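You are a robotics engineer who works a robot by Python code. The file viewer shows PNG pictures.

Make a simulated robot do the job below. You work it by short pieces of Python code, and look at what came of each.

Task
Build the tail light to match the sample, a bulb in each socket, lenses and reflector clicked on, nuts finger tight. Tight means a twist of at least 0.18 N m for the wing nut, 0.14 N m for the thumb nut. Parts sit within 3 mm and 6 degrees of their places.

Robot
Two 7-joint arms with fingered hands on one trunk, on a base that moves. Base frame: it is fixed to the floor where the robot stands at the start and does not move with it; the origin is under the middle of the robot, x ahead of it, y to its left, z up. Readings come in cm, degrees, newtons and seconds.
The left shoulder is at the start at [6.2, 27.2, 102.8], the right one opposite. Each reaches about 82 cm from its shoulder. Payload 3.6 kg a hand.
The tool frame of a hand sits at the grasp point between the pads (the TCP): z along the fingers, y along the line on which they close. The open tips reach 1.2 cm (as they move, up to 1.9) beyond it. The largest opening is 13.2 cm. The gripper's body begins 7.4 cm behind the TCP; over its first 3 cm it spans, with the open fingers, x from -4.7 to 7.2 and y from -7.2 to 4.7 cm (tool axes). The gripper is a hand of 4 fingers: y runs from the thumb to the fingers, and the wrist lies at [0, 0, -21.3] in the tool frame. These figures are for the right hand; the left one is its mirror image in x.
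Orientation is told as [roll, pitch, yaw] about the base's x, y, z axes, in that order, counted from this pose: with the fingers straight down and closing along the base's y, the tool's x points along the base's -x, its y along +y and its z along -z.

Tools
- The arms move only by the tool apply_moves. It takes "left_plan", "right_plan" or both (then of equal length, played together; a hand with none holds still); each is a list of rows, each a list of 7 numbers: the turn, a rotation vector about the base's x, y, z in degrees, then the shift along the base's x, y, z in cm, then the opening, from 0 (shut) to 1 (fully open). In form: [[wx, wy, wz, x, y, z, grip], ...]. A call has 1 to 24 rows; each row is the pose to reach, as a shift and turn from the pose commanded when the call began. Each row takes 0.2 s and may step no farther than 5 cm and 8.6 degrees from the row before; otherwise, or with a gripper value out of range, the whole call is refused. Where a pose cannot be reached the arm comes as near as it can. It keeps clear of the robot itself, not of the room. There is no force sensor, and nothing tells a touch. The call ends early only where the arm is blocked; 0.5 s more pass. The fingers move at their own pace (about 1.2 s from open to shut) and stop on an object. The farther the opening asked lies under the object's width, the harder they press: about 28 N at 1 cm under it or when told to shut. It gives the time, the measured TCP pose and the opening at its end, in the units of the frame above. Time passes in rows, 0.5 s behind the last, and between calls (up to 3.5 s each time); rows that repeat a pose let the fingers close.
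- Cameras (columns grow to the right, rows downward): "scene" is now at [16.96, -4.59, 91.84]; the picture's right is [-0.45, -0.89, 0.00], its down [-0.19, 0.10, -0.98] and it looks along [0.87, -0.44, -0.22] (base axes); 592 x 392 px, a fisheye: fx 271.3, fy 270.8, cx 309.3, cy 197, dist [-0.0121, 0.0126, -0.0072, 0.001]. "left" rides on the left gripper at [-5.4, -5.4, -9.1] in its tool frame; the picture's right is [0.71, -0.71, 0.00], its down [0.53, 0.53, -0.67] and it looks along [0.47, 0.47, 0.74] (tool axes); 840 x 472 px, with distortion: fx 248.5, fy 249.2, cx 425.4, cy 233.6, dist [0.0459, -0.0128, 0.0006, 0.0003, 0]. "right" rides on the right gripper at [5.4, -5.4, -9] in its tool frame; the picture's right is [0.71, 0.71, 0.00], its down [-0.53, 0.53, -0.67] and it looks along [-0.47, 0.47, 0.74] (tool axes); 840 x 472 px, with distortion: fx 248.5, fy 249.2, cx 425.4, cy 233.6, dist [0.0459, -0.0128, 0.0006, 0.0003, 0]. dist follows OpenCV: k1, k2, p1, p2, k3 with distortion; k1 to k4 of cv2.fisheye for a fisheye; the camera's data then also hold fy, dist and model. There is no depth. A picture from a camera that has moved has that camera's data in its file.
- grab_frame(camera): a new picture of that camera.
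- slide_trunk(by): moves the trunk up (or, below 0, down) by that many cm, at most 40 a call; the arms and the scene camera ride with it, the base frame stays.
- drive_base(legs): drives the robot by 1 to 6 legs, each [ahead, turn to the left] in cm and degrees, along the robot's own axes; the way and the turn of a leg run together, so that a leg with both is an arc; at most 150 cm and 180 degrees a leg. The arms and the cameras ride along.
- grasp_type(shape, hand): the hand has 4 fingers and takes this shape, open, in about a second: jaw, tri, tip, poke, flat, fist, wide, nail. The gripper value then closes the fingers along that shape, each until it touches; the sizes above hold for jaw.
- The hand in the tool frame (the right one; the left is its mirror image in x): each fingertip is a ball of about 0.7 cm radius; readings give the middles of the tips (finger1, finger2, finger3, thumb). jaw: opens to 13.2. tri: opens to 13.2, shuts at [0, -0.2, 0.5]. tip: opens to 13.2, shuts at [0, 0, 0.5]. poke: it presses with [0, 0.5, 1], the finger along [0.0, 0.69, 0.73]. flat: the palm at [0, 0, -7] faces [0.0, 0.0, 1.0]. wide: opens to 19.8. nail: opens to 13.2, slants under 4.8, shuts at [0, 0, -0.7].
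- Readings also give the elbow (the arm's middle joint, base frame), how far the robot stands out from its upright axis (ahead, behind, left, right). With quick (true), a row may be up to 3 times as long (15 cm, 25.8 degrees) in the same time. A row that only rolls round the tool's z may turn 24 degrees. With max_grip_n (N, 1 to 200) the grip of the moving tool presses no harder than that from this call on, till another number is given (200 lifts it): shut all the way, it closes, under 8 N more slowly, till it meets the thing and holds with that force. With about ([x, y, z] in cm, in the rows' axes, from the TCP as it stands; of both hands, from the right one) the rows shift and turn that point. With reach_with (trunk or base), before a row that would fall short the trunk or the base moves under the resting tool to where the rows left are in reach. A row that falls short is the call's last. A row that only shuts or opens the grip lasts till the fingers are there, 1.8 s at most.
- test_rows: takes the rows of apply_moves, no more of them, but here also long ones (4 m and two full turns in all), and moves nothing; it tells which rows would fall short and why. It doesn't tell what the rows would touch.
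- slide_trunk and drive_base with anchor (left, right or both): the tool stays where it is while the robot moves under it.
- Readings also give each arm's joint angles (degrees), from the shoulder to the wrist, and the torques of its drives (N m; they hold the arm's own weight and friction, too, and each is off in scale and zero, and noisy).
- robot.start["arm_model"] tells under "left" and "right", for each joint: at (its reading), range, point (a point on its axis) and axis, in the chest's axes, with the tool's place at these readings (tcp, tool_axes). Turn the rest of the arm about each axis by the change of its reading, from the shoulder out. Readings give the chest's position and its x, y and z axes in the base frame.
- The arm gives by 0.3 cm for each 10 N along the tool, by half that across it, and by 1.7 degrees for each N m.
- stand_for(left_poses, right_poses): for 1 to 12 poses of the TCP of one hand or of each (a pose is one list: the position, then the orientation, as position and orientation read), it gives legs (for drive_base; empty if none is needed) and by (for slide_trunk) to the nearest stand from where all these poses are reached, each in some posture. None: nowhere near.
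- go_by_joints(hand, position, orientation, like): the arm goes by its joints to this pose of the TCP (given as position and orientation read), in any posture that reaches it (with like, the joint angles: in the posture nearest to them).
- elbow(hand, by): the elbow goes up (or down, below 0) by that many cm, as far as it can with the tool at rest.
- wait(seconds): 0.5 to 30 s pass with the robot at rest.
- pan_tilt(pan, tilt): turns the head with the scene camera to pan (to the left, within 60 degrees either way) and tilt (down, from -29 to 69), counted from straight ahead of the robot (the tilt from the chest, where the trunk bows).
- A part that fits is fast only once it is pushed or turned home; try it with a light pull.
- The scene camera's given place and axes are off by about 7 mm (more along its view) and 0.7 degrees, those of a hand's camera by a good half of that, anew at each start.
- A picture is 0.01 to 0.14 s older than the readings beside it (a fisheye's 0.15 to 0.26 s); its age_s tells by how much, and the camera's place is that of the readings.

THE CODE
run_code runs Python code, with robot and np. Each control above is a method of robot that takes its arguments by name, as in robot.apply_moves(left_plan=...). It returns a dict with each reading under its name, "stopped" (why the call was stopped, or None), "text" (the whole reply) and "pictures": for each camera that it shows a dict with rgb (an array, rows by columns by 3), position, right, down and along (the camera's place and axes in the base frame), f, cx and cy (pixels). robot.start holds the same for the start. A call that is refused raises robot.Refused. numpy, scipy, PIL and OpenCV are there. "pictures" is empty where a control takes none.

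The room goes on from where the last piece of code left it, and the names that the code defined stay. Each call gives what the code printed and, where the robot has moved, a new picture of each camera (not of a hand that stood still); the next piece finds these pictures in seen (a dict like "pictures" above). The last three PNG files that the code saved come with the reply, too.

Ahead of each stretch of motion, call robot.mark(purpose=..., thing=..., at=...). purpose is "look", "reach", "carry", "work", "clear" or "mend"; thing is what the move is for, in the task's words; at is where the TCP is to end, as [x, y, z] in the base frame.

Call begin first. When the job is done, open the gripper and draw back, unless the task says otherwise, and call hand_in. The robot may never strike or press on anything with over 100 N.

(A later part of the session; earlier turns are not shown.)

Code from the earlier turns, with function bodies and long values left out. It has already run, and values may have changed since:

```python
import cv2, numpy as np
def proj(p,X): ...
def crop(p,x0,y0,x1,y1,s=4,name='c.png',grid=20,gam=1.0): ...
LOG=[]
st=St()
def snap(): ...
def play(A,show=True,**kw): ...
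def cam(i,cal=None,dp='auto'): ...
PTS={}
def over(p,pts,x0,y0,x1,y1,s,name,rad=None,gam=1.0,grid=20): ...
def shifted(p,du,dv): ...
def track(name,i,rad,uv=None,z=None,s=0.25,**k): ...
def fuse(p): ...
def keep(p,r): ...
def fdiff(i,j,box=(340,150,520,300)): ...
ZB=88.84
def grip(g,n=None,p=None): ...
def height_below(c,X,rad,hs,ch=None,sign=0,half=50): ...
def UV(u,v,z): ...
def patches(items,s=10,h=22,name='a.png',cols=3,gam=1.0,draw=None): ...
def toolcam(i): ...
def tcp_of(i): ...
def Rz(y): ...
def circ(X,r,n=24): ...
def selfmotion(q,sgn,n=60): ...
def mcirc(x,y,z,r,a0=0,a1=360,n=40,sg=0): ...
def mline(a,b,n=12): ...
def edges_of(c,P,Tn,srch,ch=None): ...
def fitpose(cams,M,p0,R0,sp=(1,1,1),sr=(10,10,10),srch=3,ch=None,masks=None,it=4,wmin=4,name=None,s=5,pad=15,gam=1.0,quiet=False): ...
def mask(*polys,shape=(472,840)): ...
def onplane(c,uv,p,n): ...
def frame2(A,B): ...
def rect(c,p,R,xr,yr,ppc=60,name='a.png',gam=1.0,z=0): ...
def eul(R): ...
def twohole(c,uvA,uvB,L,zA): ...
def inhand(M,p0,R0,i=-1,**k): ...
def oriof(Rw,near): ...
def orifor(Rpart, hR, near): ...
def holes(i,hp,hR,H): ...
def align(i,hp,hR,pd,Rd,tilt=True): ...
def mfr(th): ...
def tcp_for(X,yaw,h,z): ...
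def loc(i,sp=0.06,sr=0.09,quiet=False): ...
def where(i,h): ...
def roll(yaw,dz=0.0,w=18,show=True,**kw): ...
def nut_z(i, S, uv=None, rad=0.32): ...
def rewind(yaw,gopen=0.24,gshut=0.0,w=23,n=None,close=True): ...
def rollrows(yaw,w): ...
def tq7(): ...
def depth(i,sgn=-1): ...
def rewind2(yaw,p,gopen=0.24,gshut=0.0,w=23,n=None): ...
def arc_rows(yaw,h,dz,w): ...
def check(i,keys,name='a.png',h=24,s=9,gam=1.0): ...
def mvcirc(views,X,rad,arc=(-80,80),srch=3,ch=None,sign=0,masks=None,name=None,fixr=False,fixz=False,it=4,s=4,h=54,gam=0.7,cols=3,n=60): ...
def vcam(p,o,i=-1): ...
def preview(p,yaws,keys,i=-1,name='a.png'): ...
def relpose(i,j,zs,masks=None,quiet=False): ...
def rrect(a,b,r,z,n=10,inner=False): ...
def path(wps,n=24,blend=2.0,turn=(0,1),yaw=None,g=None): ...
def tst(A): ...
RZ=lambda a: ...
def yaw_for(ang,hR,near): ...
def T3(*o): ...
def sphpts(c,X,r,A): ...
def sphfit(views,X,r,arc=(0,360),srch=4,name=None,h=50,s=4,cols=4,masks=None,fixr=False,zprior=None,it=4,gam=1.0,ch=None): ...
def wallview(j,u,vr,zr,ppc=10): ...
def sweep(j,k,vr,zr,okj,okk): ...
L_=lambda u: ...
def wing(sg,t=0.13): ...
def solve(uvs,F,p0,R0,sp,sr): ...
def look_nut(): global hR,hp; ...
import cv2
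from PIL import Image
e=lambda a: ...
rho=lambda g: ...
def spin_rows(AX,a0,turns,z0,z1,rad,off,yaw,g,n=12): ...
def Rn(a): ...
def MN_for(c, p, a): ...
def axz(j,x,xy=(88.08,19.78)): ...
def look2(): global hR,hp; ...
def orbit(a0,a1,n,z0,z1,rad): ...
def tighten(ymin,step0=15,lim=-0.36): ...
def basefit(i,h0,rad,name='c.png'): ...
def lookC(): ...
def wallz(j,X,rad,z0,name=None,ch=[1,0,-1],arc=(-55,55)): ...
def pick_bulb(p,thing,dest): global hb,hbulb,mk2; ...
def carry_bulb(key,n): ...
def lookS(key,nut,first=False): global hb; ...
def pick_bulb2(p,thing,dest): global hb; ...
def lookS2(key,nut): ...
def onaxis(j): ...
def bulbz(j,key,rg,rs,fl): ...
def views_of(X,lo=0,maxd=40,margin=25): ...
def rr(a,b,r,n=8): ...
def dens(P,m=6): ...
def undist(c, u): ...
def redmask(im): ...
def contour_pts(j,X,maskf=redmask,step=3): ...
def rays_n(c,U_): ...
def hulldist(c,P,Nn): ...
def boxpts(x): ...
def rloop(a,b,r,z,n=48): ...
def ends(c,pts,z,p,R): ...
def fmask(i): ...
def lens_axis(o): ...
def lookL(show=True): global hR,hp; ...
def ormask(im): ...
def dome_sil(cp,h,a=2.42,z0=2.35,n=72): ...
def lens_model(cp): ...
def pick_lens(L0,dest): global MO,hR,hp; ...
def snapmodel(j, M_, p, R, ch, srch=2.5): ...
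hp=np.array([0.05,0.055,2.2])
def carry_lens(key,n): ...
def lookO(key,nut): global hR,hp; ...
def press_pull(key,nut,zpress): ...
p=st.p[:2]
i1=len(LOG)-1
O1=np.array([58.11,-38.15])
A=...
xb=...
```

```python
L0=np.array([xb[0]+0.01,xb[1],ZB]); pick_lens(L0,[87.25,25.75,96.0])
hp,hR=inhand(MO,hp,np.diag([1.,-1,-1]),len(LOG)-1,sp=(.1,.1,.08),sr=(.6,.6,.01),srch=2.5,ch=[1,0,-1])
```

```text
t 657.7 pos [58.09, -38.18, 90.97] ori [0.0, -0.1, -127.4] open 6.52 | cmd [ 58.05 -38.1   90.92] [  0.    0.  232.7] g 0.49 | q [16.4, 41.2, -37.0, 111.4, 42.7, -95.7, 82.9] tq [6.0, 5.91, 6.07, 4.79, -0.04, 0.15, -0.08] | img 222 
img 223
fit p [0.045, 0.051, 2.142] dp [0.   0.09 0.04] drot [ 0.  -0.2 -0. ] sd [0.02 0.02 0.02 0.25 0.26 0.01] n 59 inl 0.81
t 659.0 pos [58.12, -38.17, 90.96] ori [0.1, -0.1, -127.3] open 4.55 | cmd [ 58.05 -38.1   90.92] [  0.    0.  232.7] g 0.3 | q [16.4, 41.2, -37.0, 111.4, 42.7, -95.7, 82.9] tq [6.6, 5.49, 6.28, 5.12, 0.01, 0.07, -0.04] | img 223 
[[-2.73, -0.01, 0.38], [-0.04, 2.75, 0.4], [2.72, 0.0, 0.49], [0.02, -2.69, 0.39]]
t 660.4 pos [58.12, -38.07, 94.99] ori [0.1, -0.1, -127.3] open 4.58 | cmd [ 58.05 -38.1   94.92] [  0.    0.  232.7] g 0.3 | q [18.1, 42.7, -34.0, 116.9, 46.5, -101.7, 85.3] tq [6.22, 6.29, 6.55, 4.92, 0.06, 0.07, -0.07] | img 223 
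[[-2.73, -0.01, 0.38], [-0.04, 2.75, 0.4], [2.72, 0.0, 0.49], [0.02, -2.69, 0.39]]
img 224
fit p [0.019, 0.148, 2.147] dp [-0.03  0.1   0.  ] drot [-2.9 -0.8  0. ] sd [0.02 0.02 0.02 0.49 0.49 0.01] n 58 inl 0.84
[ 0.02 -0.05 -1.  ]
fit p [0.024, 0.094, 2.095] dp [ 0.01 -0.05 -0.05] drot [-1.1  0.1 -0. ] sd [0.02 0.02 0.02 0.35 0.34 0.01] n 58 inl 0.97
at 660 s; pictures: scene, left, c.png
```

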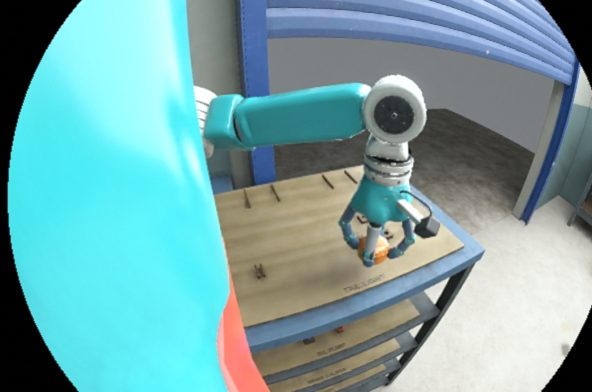

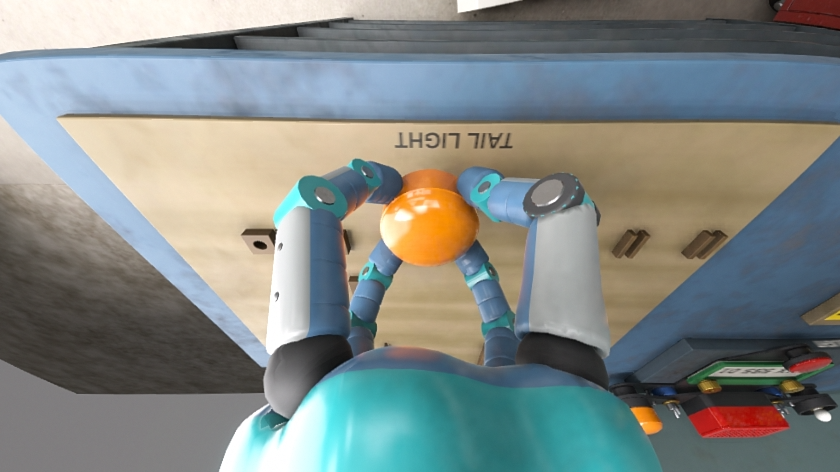

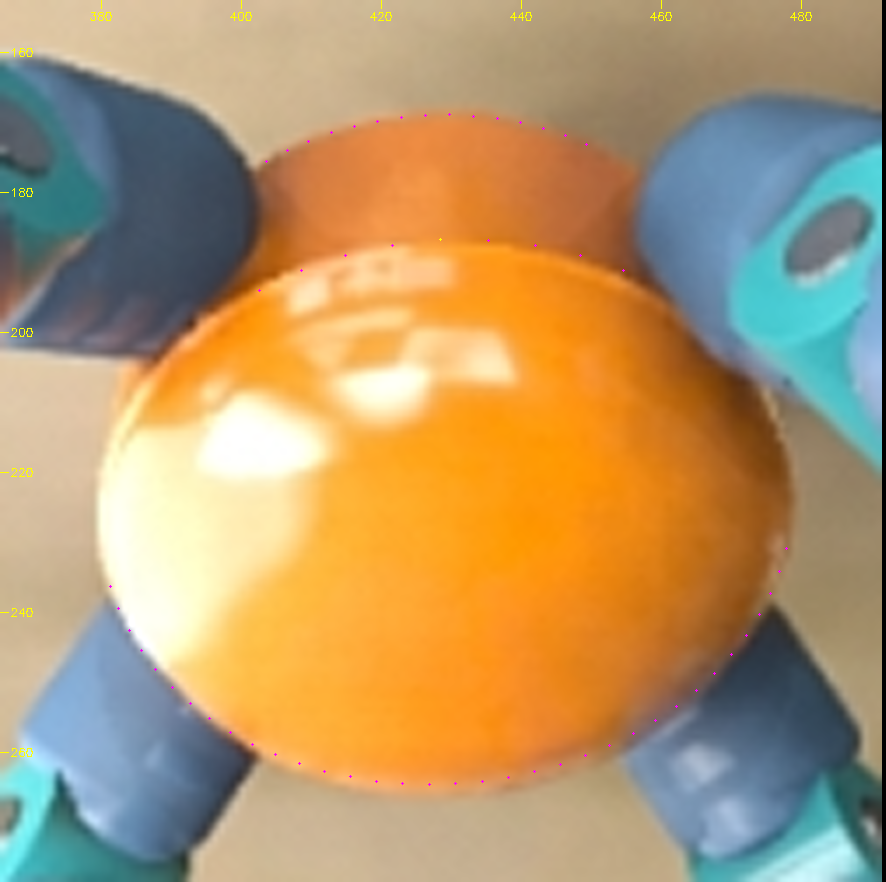

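```python
i=carry_lens('soL',24); err=lookO('soL','nL')
xr=mvcirc([i],np.r_[PTS['soL'][:2],93.02],2.08,arc=(-35,35),srch=2,sign=0,fixz=True,fixr=True,n=200)
```

```text
[87.19 25.78 95.84]
rows 24 max step 3.3 cm 0.0 deg
[[84.32 19.49 99.55]
 [85.68 22.47 99.49]
 [86.94 25.23 98.79]
 [87.19 25.78 97.  ]
 [87.19 25.78 95.84]]
every row is in reach
t 665.7 pos [87.2, 25.89, 95.88] ori [-0.1, 0.0, -127.4] open 4.52 | cmd [87.19 25.78 95.84] [  0.    0.  232.7] g 0.3 | q [-52.3, 34.0, 65.0, 71.1, 61.3, -86.0, -42.4] tq [-8.54, 9.84, 7.35, 3.84, -0.06, 0.0, 0.02] | img 224 
[[-2.73, -0.01, 0.38], [-0.04, 2.75, 0.4], [2.72, 0.0, 0.49], [0.02, -2.69, 0.39]]
img 225
nL 225 [247.41  79.46] [82.88 16.86 91.92] r 0.332 e 0.10
loc 225 [-0.02 -0.   -0.   -0.   -0.01  0.01] res [0.] tcp [87.15 25.84 95.85]
fit p [0.027, 0.111, 2.095] dp [0.   0.02 0.  ] drot [-0.3 -0.2  0. ] sd [0.02 0.02 0.02 0.35 0.36 0.01] n 58 inl 0.95
lens [87.26 25.8  93.76] up [-0.02  0.01  1.  ] err [ 0.02 -0.06 -0.74]
circle [87.305, 25.655, 93.02, 2.08] med 0.09
at 666 s; pictures: scene, left, c0.png, c.png
```

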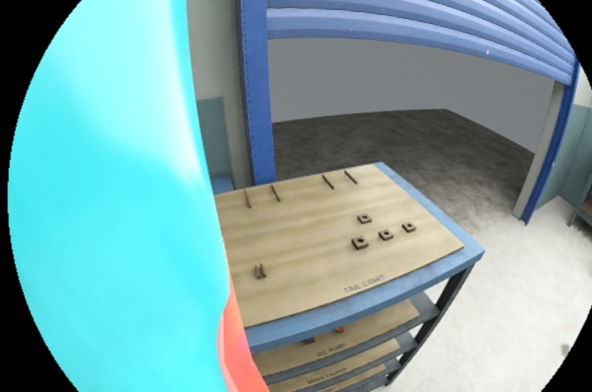

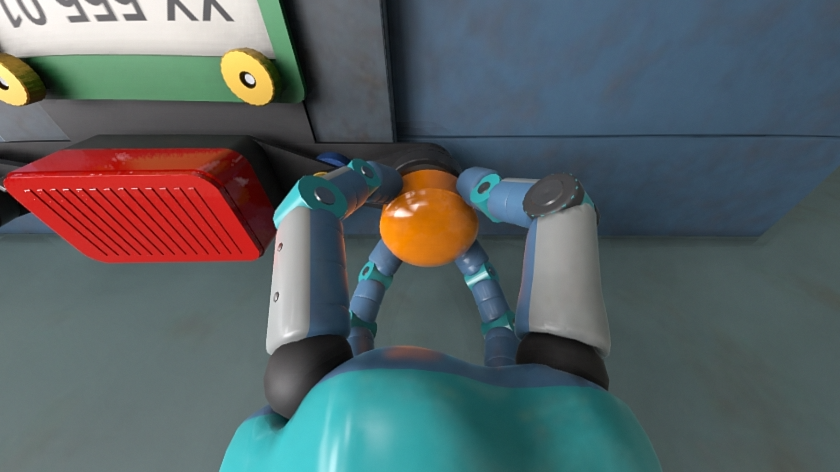

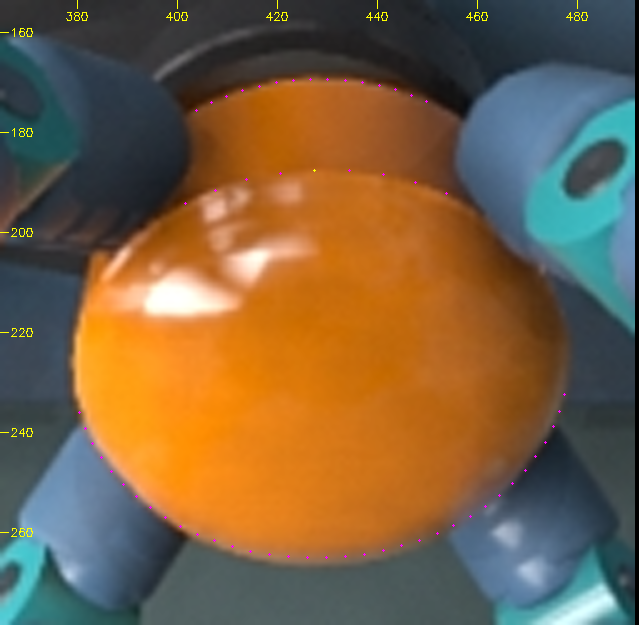

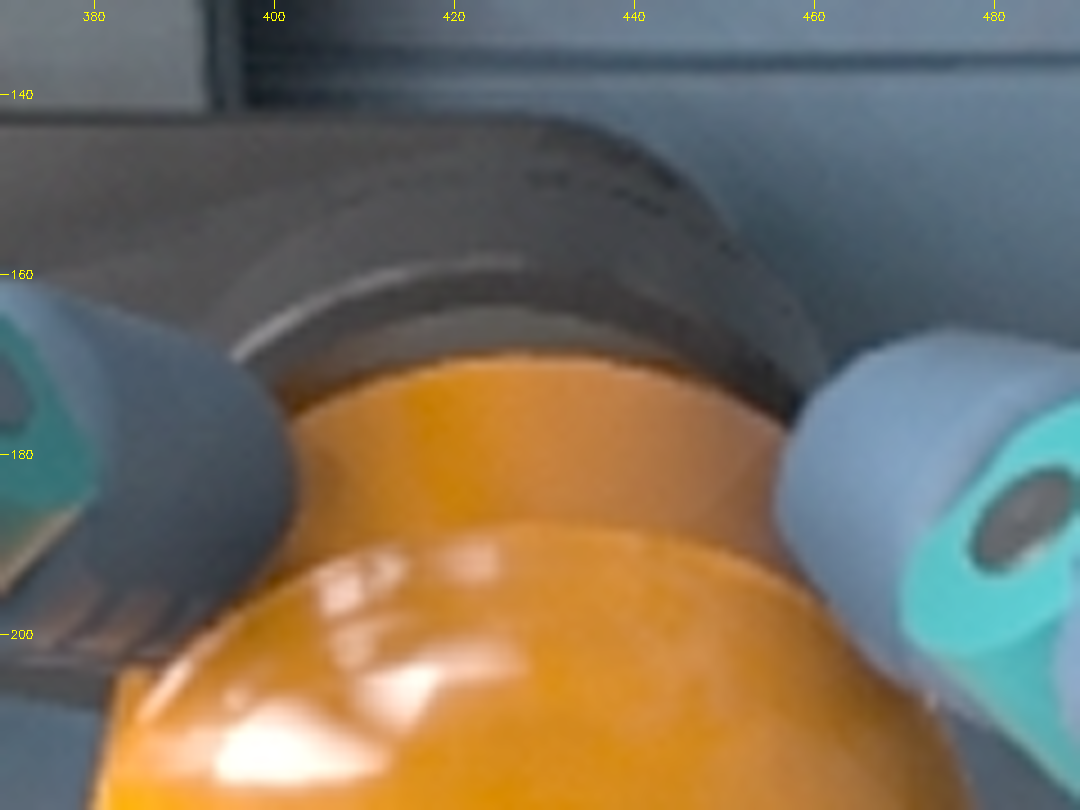

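```python
p=st.p[:2]+[0.075,-0.10]
r=play([np.r_[p,z,st.o,st.g] for z in (95.6,95.35,95.2,95.08,94.97,94.86,94.76)]); snap(); err=lookO('soL','nL'); print(r['left_fingertips'])
```

```text
t 667.6 pos [87.2, 25.79, 94.74] ori [-0.2, 0.0, -127.4] open 4.52 | cmd [87.27 25.68 94.76] [  0.    0.  232.7] g 0.3 | q [-51.3, 34.0, 64.1, 69.8, 60.7, -84.8, -42.8] tq [-7.98, 10.11, 7.09, 3.13, -0.05, 0.08, -0.09] | img 225 
img 226
nL 226 [237.86  82.66] [82.8  16.96 91.92] r 0.329 e 0.09
loc 226 [ 0.04 -0.05  0.04  0.04  0.02 -0.  ] res [0.1] tcp [87.25 25.68 94.8 ]
fit p [0.021, 0.112, 2.093] dp [-0.01  0.   -0.  ] drot [-0.1 -0.1  0. ] sd [0.02 0.02 0.02 0.37 0.37 0.01] n 58 inl 0.95
lens [87.35 25.63 92.71] up [-0.02  0.02  1.  ] err [-0.06  0.11  0.31]
[[-2.73, -0.01, 0.38], [-0.04, 2.75, 0.4], [2.72, 0.0, 0.49], [0.02, -2.69, 0.39]]
at 669 s; pictures: scene, left, c0.png, c.png
```

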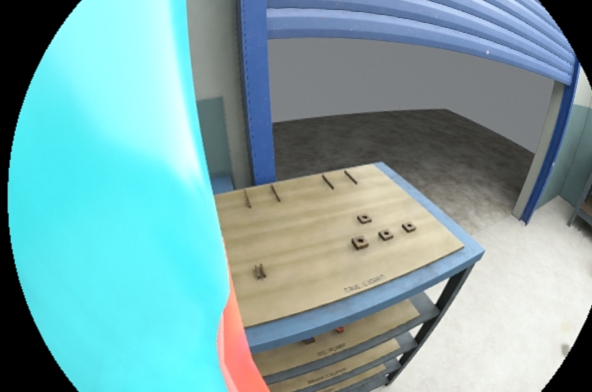

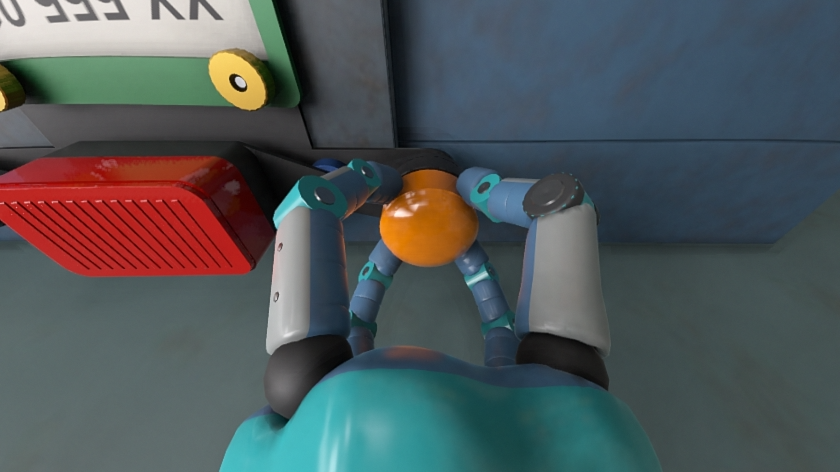

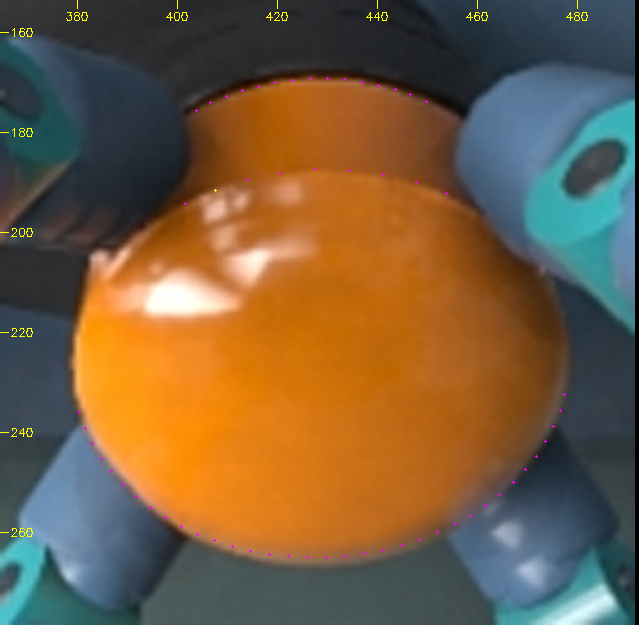

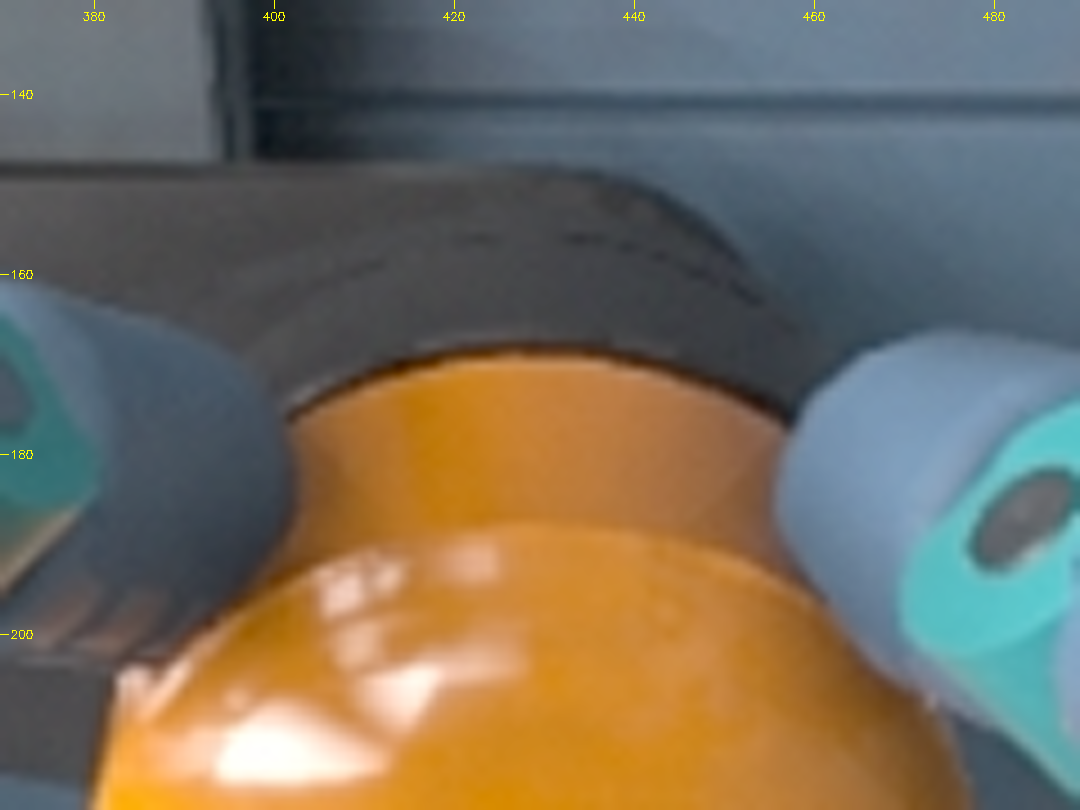

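```python
p=st.p[:2]+[0,0.02]
robot.mark(purpose="work",thing="orange lens",at=[p[0],p[1],94.0])
r=play([np.r_[p,z,st.o,st.g] for z in np.linspace(94.76,94.0,6)[1:]]); snap(); e1=lookO('soL','nL'); zt=tcp_of(len(LOG)-1)[0][2]
r=play([np.r_[p,z,st.o,st.g] for z in (zt-0.2,zt+0.05,zt+0.2,zt+0.28)]); snap(); e2=lookO('soL','nL'); print(r['left_fingertips'])
```

```text
t 671.0 pos [87.26, 25.7, 94.39] ori [-0.1, 0.3, -127.3] open 4.53 | cmd [87.27 25.7  94.  ] [  0.    0.  232.7] g 0.3 | q [-50.7, 34.1, 63.7, 68.7, 60.3, -84.2, -43.2] tq [-7.1, 7.95, 4.76, 2.59, -0.07, 0.38, -0.03] | img 226 
img 227
nL 227 [230.29  83.39] [82.81 16.86 91.92] r 0.334 e 0.10
loc 227 [ 0.04  0.01  0.   -0.    0.02 -0.01] res [0.] tcp [87.28 25.72 94.4 ]
fit p [0.022, 0.124, 2.031] dp [ 0.    0.01 -0.06] drot [ 0.  -0.1  0. ] sd [0.02 0.02 0.02 0.38 0.38 0.01] n 57 inl 0.93
lens [87.4  25.67 92.37] up [-0.02  0.01  1.  ] err [-0.11  0.07  0.65]
t 672.6 pos [87.3, 25.81, 94.52] ori [-0.2, 0.1, -127.3] open 4.49 | cmd [87.27 25.7  94.68] [  0.    0.  232.7] g 0.3 | q [-51.0, 34.0, 63.9, 69.3, 60.6, -84.5, -42.9] tq [-9.3, 12.69, 9.25, 4.07, -0.03, 0.02, -0.09] | img 227 
img 228
nL 228 [232.28  82.35] [82.83 16.93 91.92] r 0.334 e 0.10
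loc 228 [ 0.02 -0.04  0.03  0.03  0.01  0.  ] res [0.1] tcp [87.29 25.73 94.52]
fit p [0.002, 0.106, 2.097] dp [-0.02 -0.02  0.07] drot [ 0.1 -0.1  0. ] sd [0.02 0.02 0.02 0.37 0.38 0.01] n 59 inl 0.90
lens [87.37 25.67 92.42] up [-0.01  0.02  1.  ] err [-0.09  0.07  0.6 ]
[[-2.73, -0.01, 0.38], [-0.04, 2.75, 0.4], [2.72, 0.0, 0.49], [0.02, -2.69, 0.39]]
at 673 s; pictures: scene, left, c0.png, c.png
```

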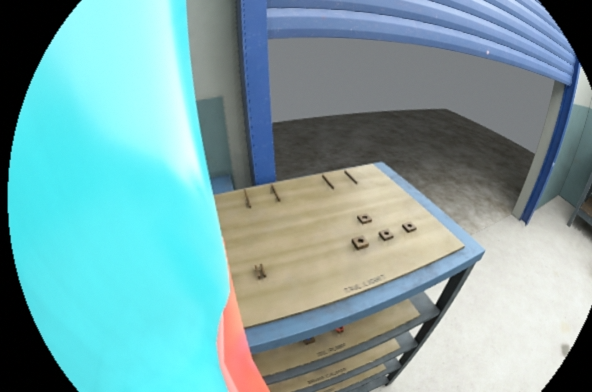

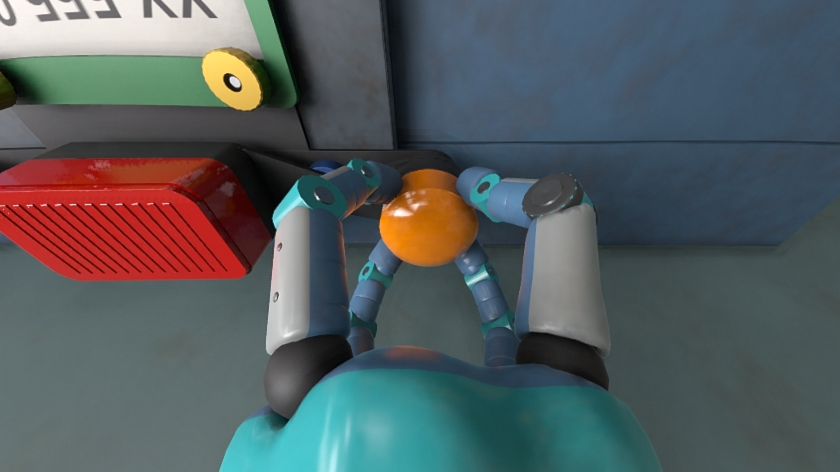

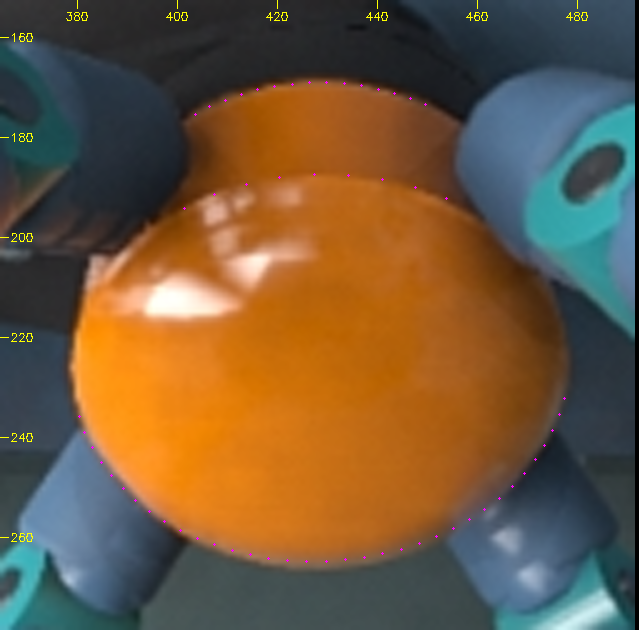

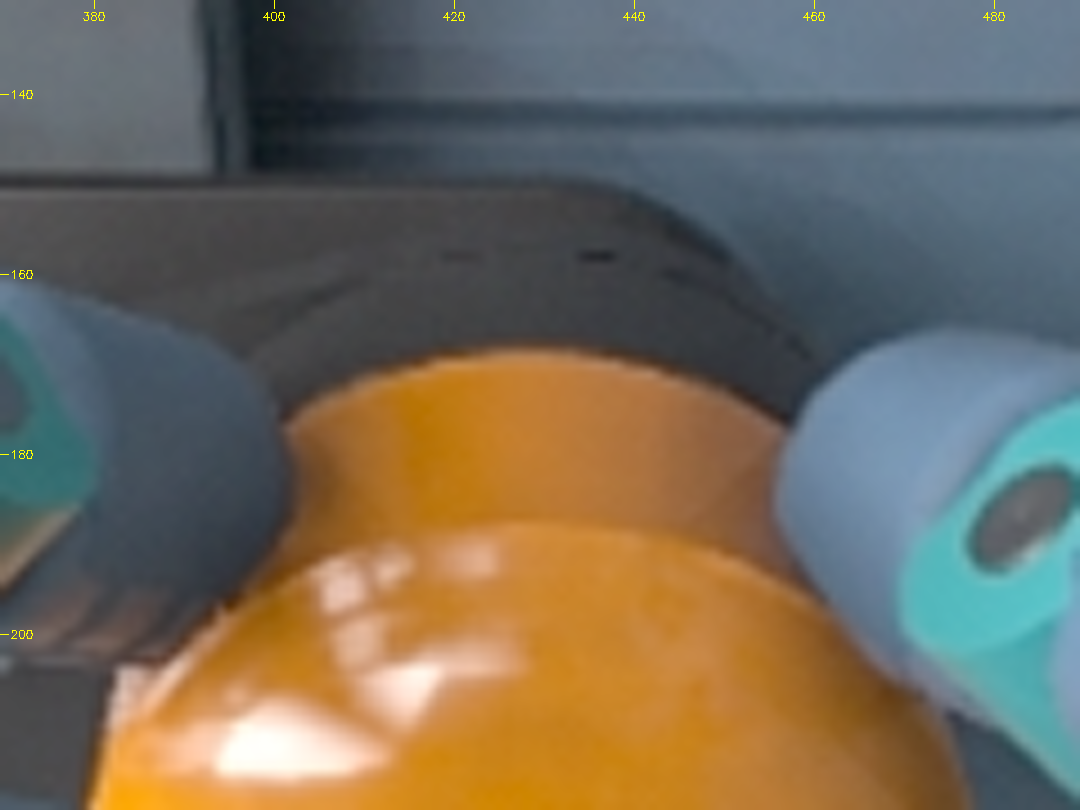

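```python
robot.mark(purpose="clear",thing="tail light",at=[79,11,110])
p=st.p[:2]
A=[np.r_[p,94.5,st.o,st.g],np.r_[p,94.5,st.o,0.5],np.r_[p,95.4,st.o,0.5],np.r_[p,97.0,st.o,0.5]]
for f in (0.12,0.3,0.5,0.7,0.86,0.96,1.0):
    q=np.r_[p,97.0]+(np.array([79,11,110])-np.r_[p,97.0])*np.array([f**1.3,f**1.3,f**0.9]); A.append(np.r_[q,st.o,0.5+0.5*min(1,f**1.5*1.15)])
print(np.linalg.norm(np.diff(np.array(A)[:,:3],axis=0),axis=1).round(1))
if tst(A):
    r=play(A); snap(); i=len(LOG)-1; crop(cam(i),240,60,620,300,s=4,name='c.png',gam=0.85)
print(views_of([62,24,91],maxd=60)[:14])
```

```text
[0.  0.9 1.6 2.2 3.5 4.2 4.5 3.8 2.4 1. ]
every row is in reach
t 676.1 pos [79.09, 11.14, 110.16] ori [-0.1, 0.2, -127.3] open 13.04 | cmd [ 79.  11. 110.] [  0.    0.  232.7] g 1.0 | q [-60.1, 27.9, 73.5, 122.1, 72.5, -109.1, -5.5] tq [-7.93, 7.65, 8.07, 2.6, 0.1, -0.09, -0.07] | img 228 
img 229
[(np.float64(26.9), 69, [79, 265], 0), (np.float64(27.8), 74, [136, 296], -2), (np.float64(27.9), 72, [142, 301], -2), (np.float64(27.9), 150, [176, 285], 2), (np.float64(28.0), 73, [139, 301], -2), (np.float64(29.4), 149, [175, 293], 4), (np.float64(29.7), 148, [178, 294], 4), (np.float64(30.0), 147, [178, 290], 4), (np.float64(30.4), 112, [811, 227], -13), (np.float64(30.7), 111, [802, 216], -13), (np.float64(31.9), 146, [85, 276], 6), (np.float64(33.7), 82, [34, 299], -26), (np.float64(33.7), 84, [31, 300], -26), (np.float64(33.8), 83, [32, 299], -26)]
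at 676 s; pictures: scene, left, c.png
```

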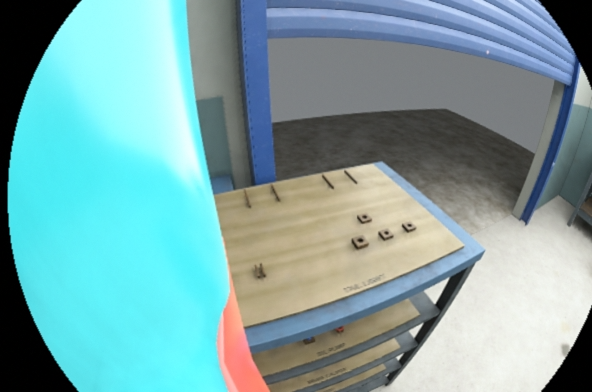

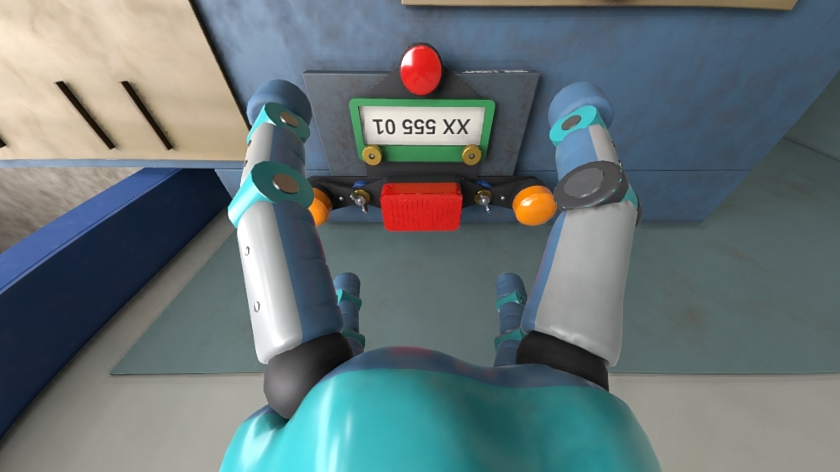

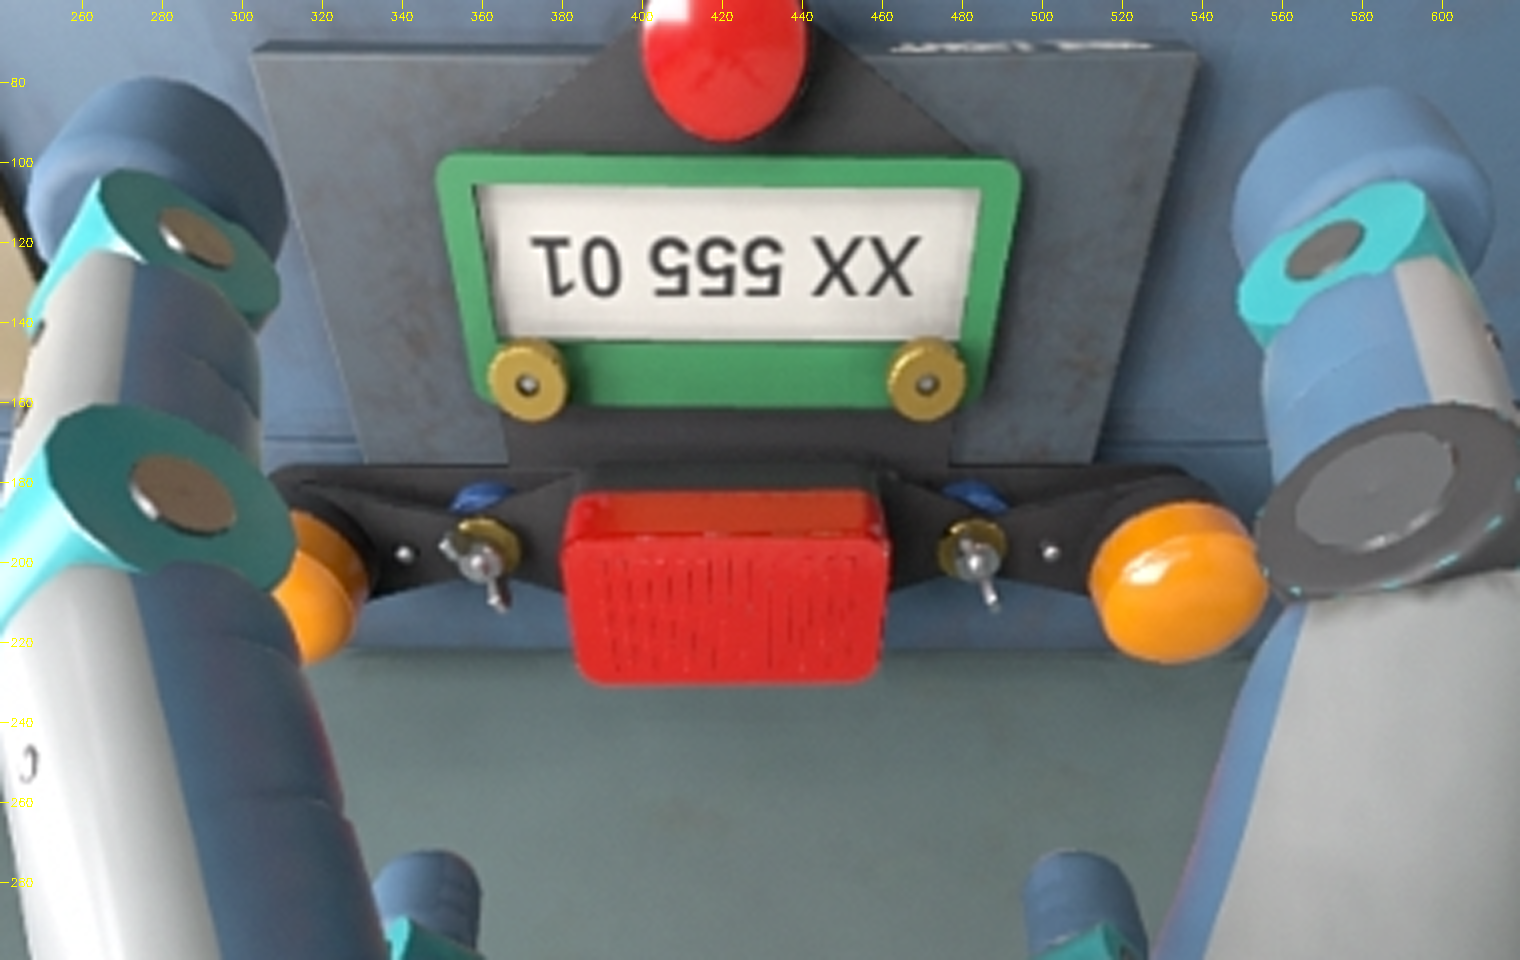

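```python
def topview(j,C,ang,z,w=20,h=12,s=24):
    c=cam(j); a,b=np.meshgrid(np.linspace(w,-w,2*w*s),np.linspace(h,-h,2*h*s))
    P=np.array(C)+a[...,None]*e(ang+90)+b[...,None]*e(ang); P[...,2]=z
    u=proj(c,P.reshape(-1,3)).reshape(*a.shape,2).astype(np.float32); return cv2.remap(np.ascontiguousarray(c['rgb']),u[...,0],u[...,1],cv2.INTER_CUBIC)
A_=topview(len(LOG)-1,[83,11.2,0],7.7,92)
ims=[cv2.resize(cam(j)['rgb'][200:440,0:320],None,fx=2,fy=2,interpolation=cv2.INTER_CUBIC) for j in (147,146,69)]
Image.fromarray(np.hstack(ims)).save('smp.png'); Image.fromarray(A_).save('mine.png')
print(list(robot.start['pictures'].keys()))
Image.fromarray(cv2.resize(robot.start['pictures']['scene']['rgb'],None,fx=2,fy=2,interpolation=cv2.INTER_CUBIC)).save('st.png')
```

```text
['scene', 'right', 'left']
at 676 s; pictures: smp.png, mine.png, st.png
```

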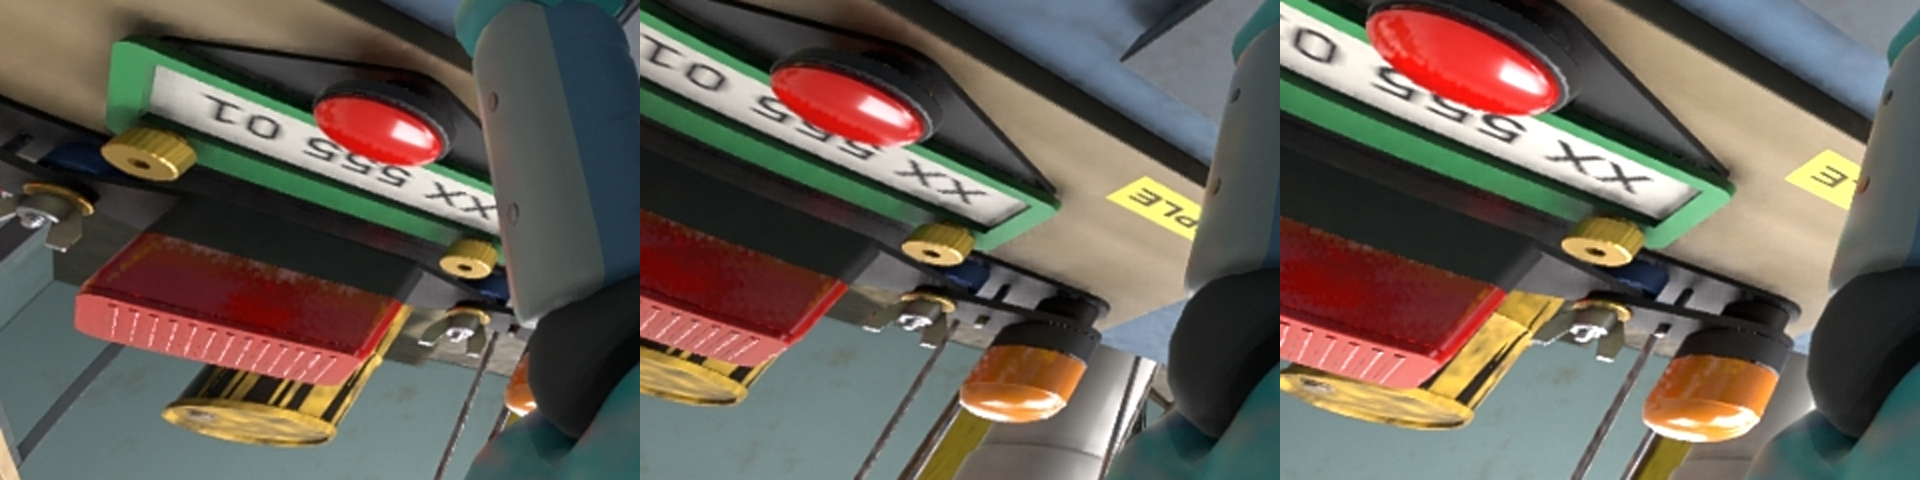

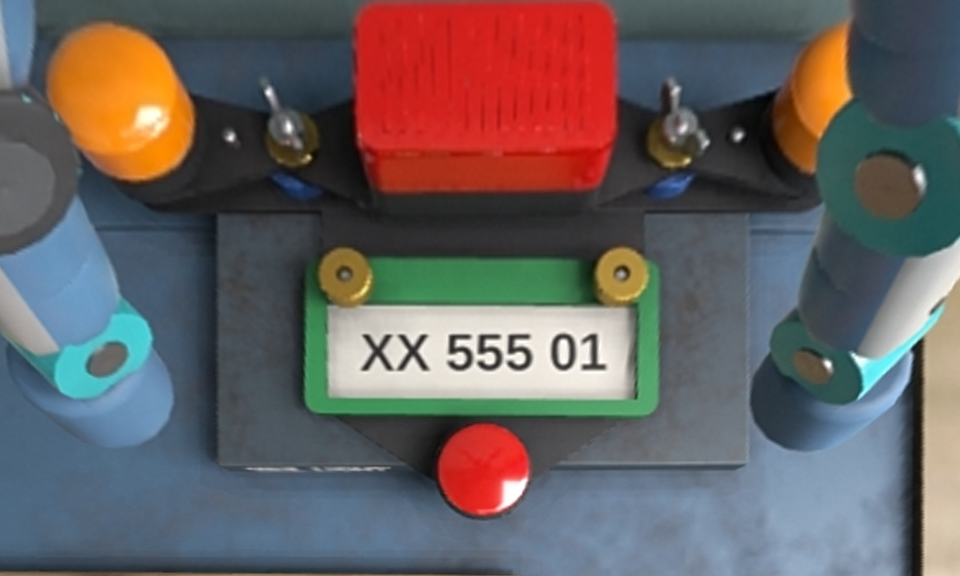

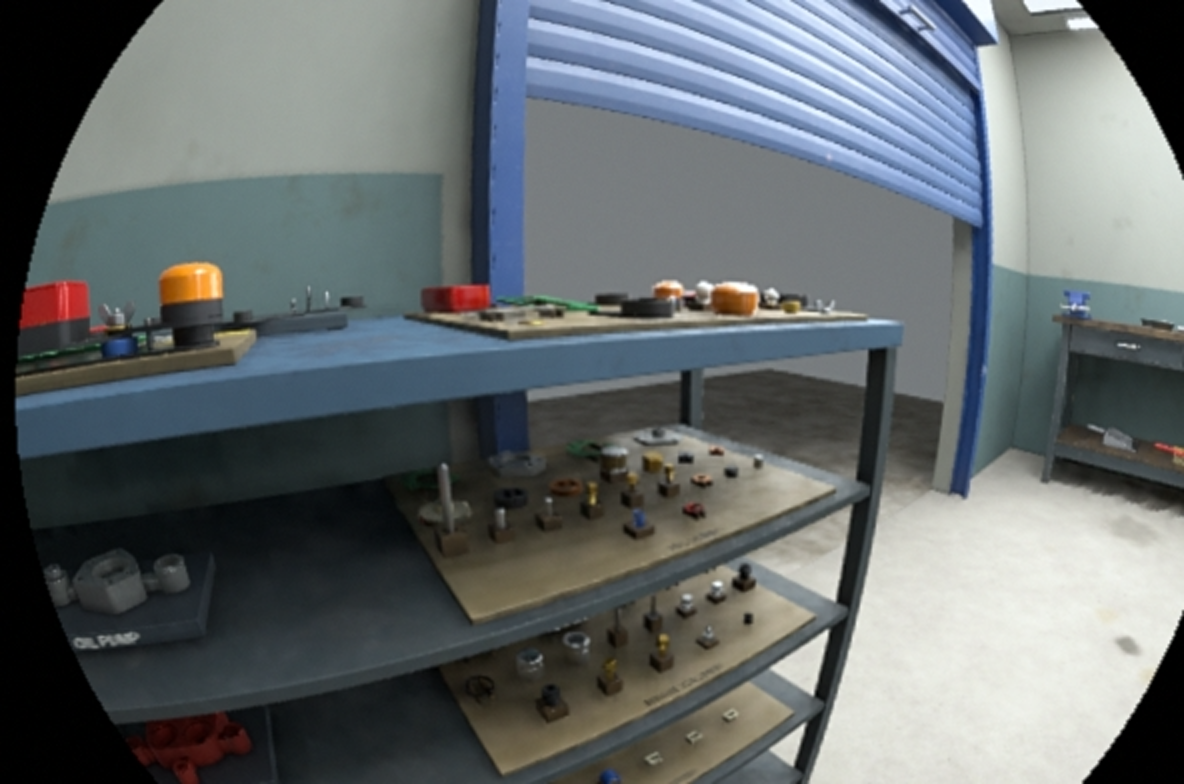

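Request:
hand_in()

```text
Handed in.
```

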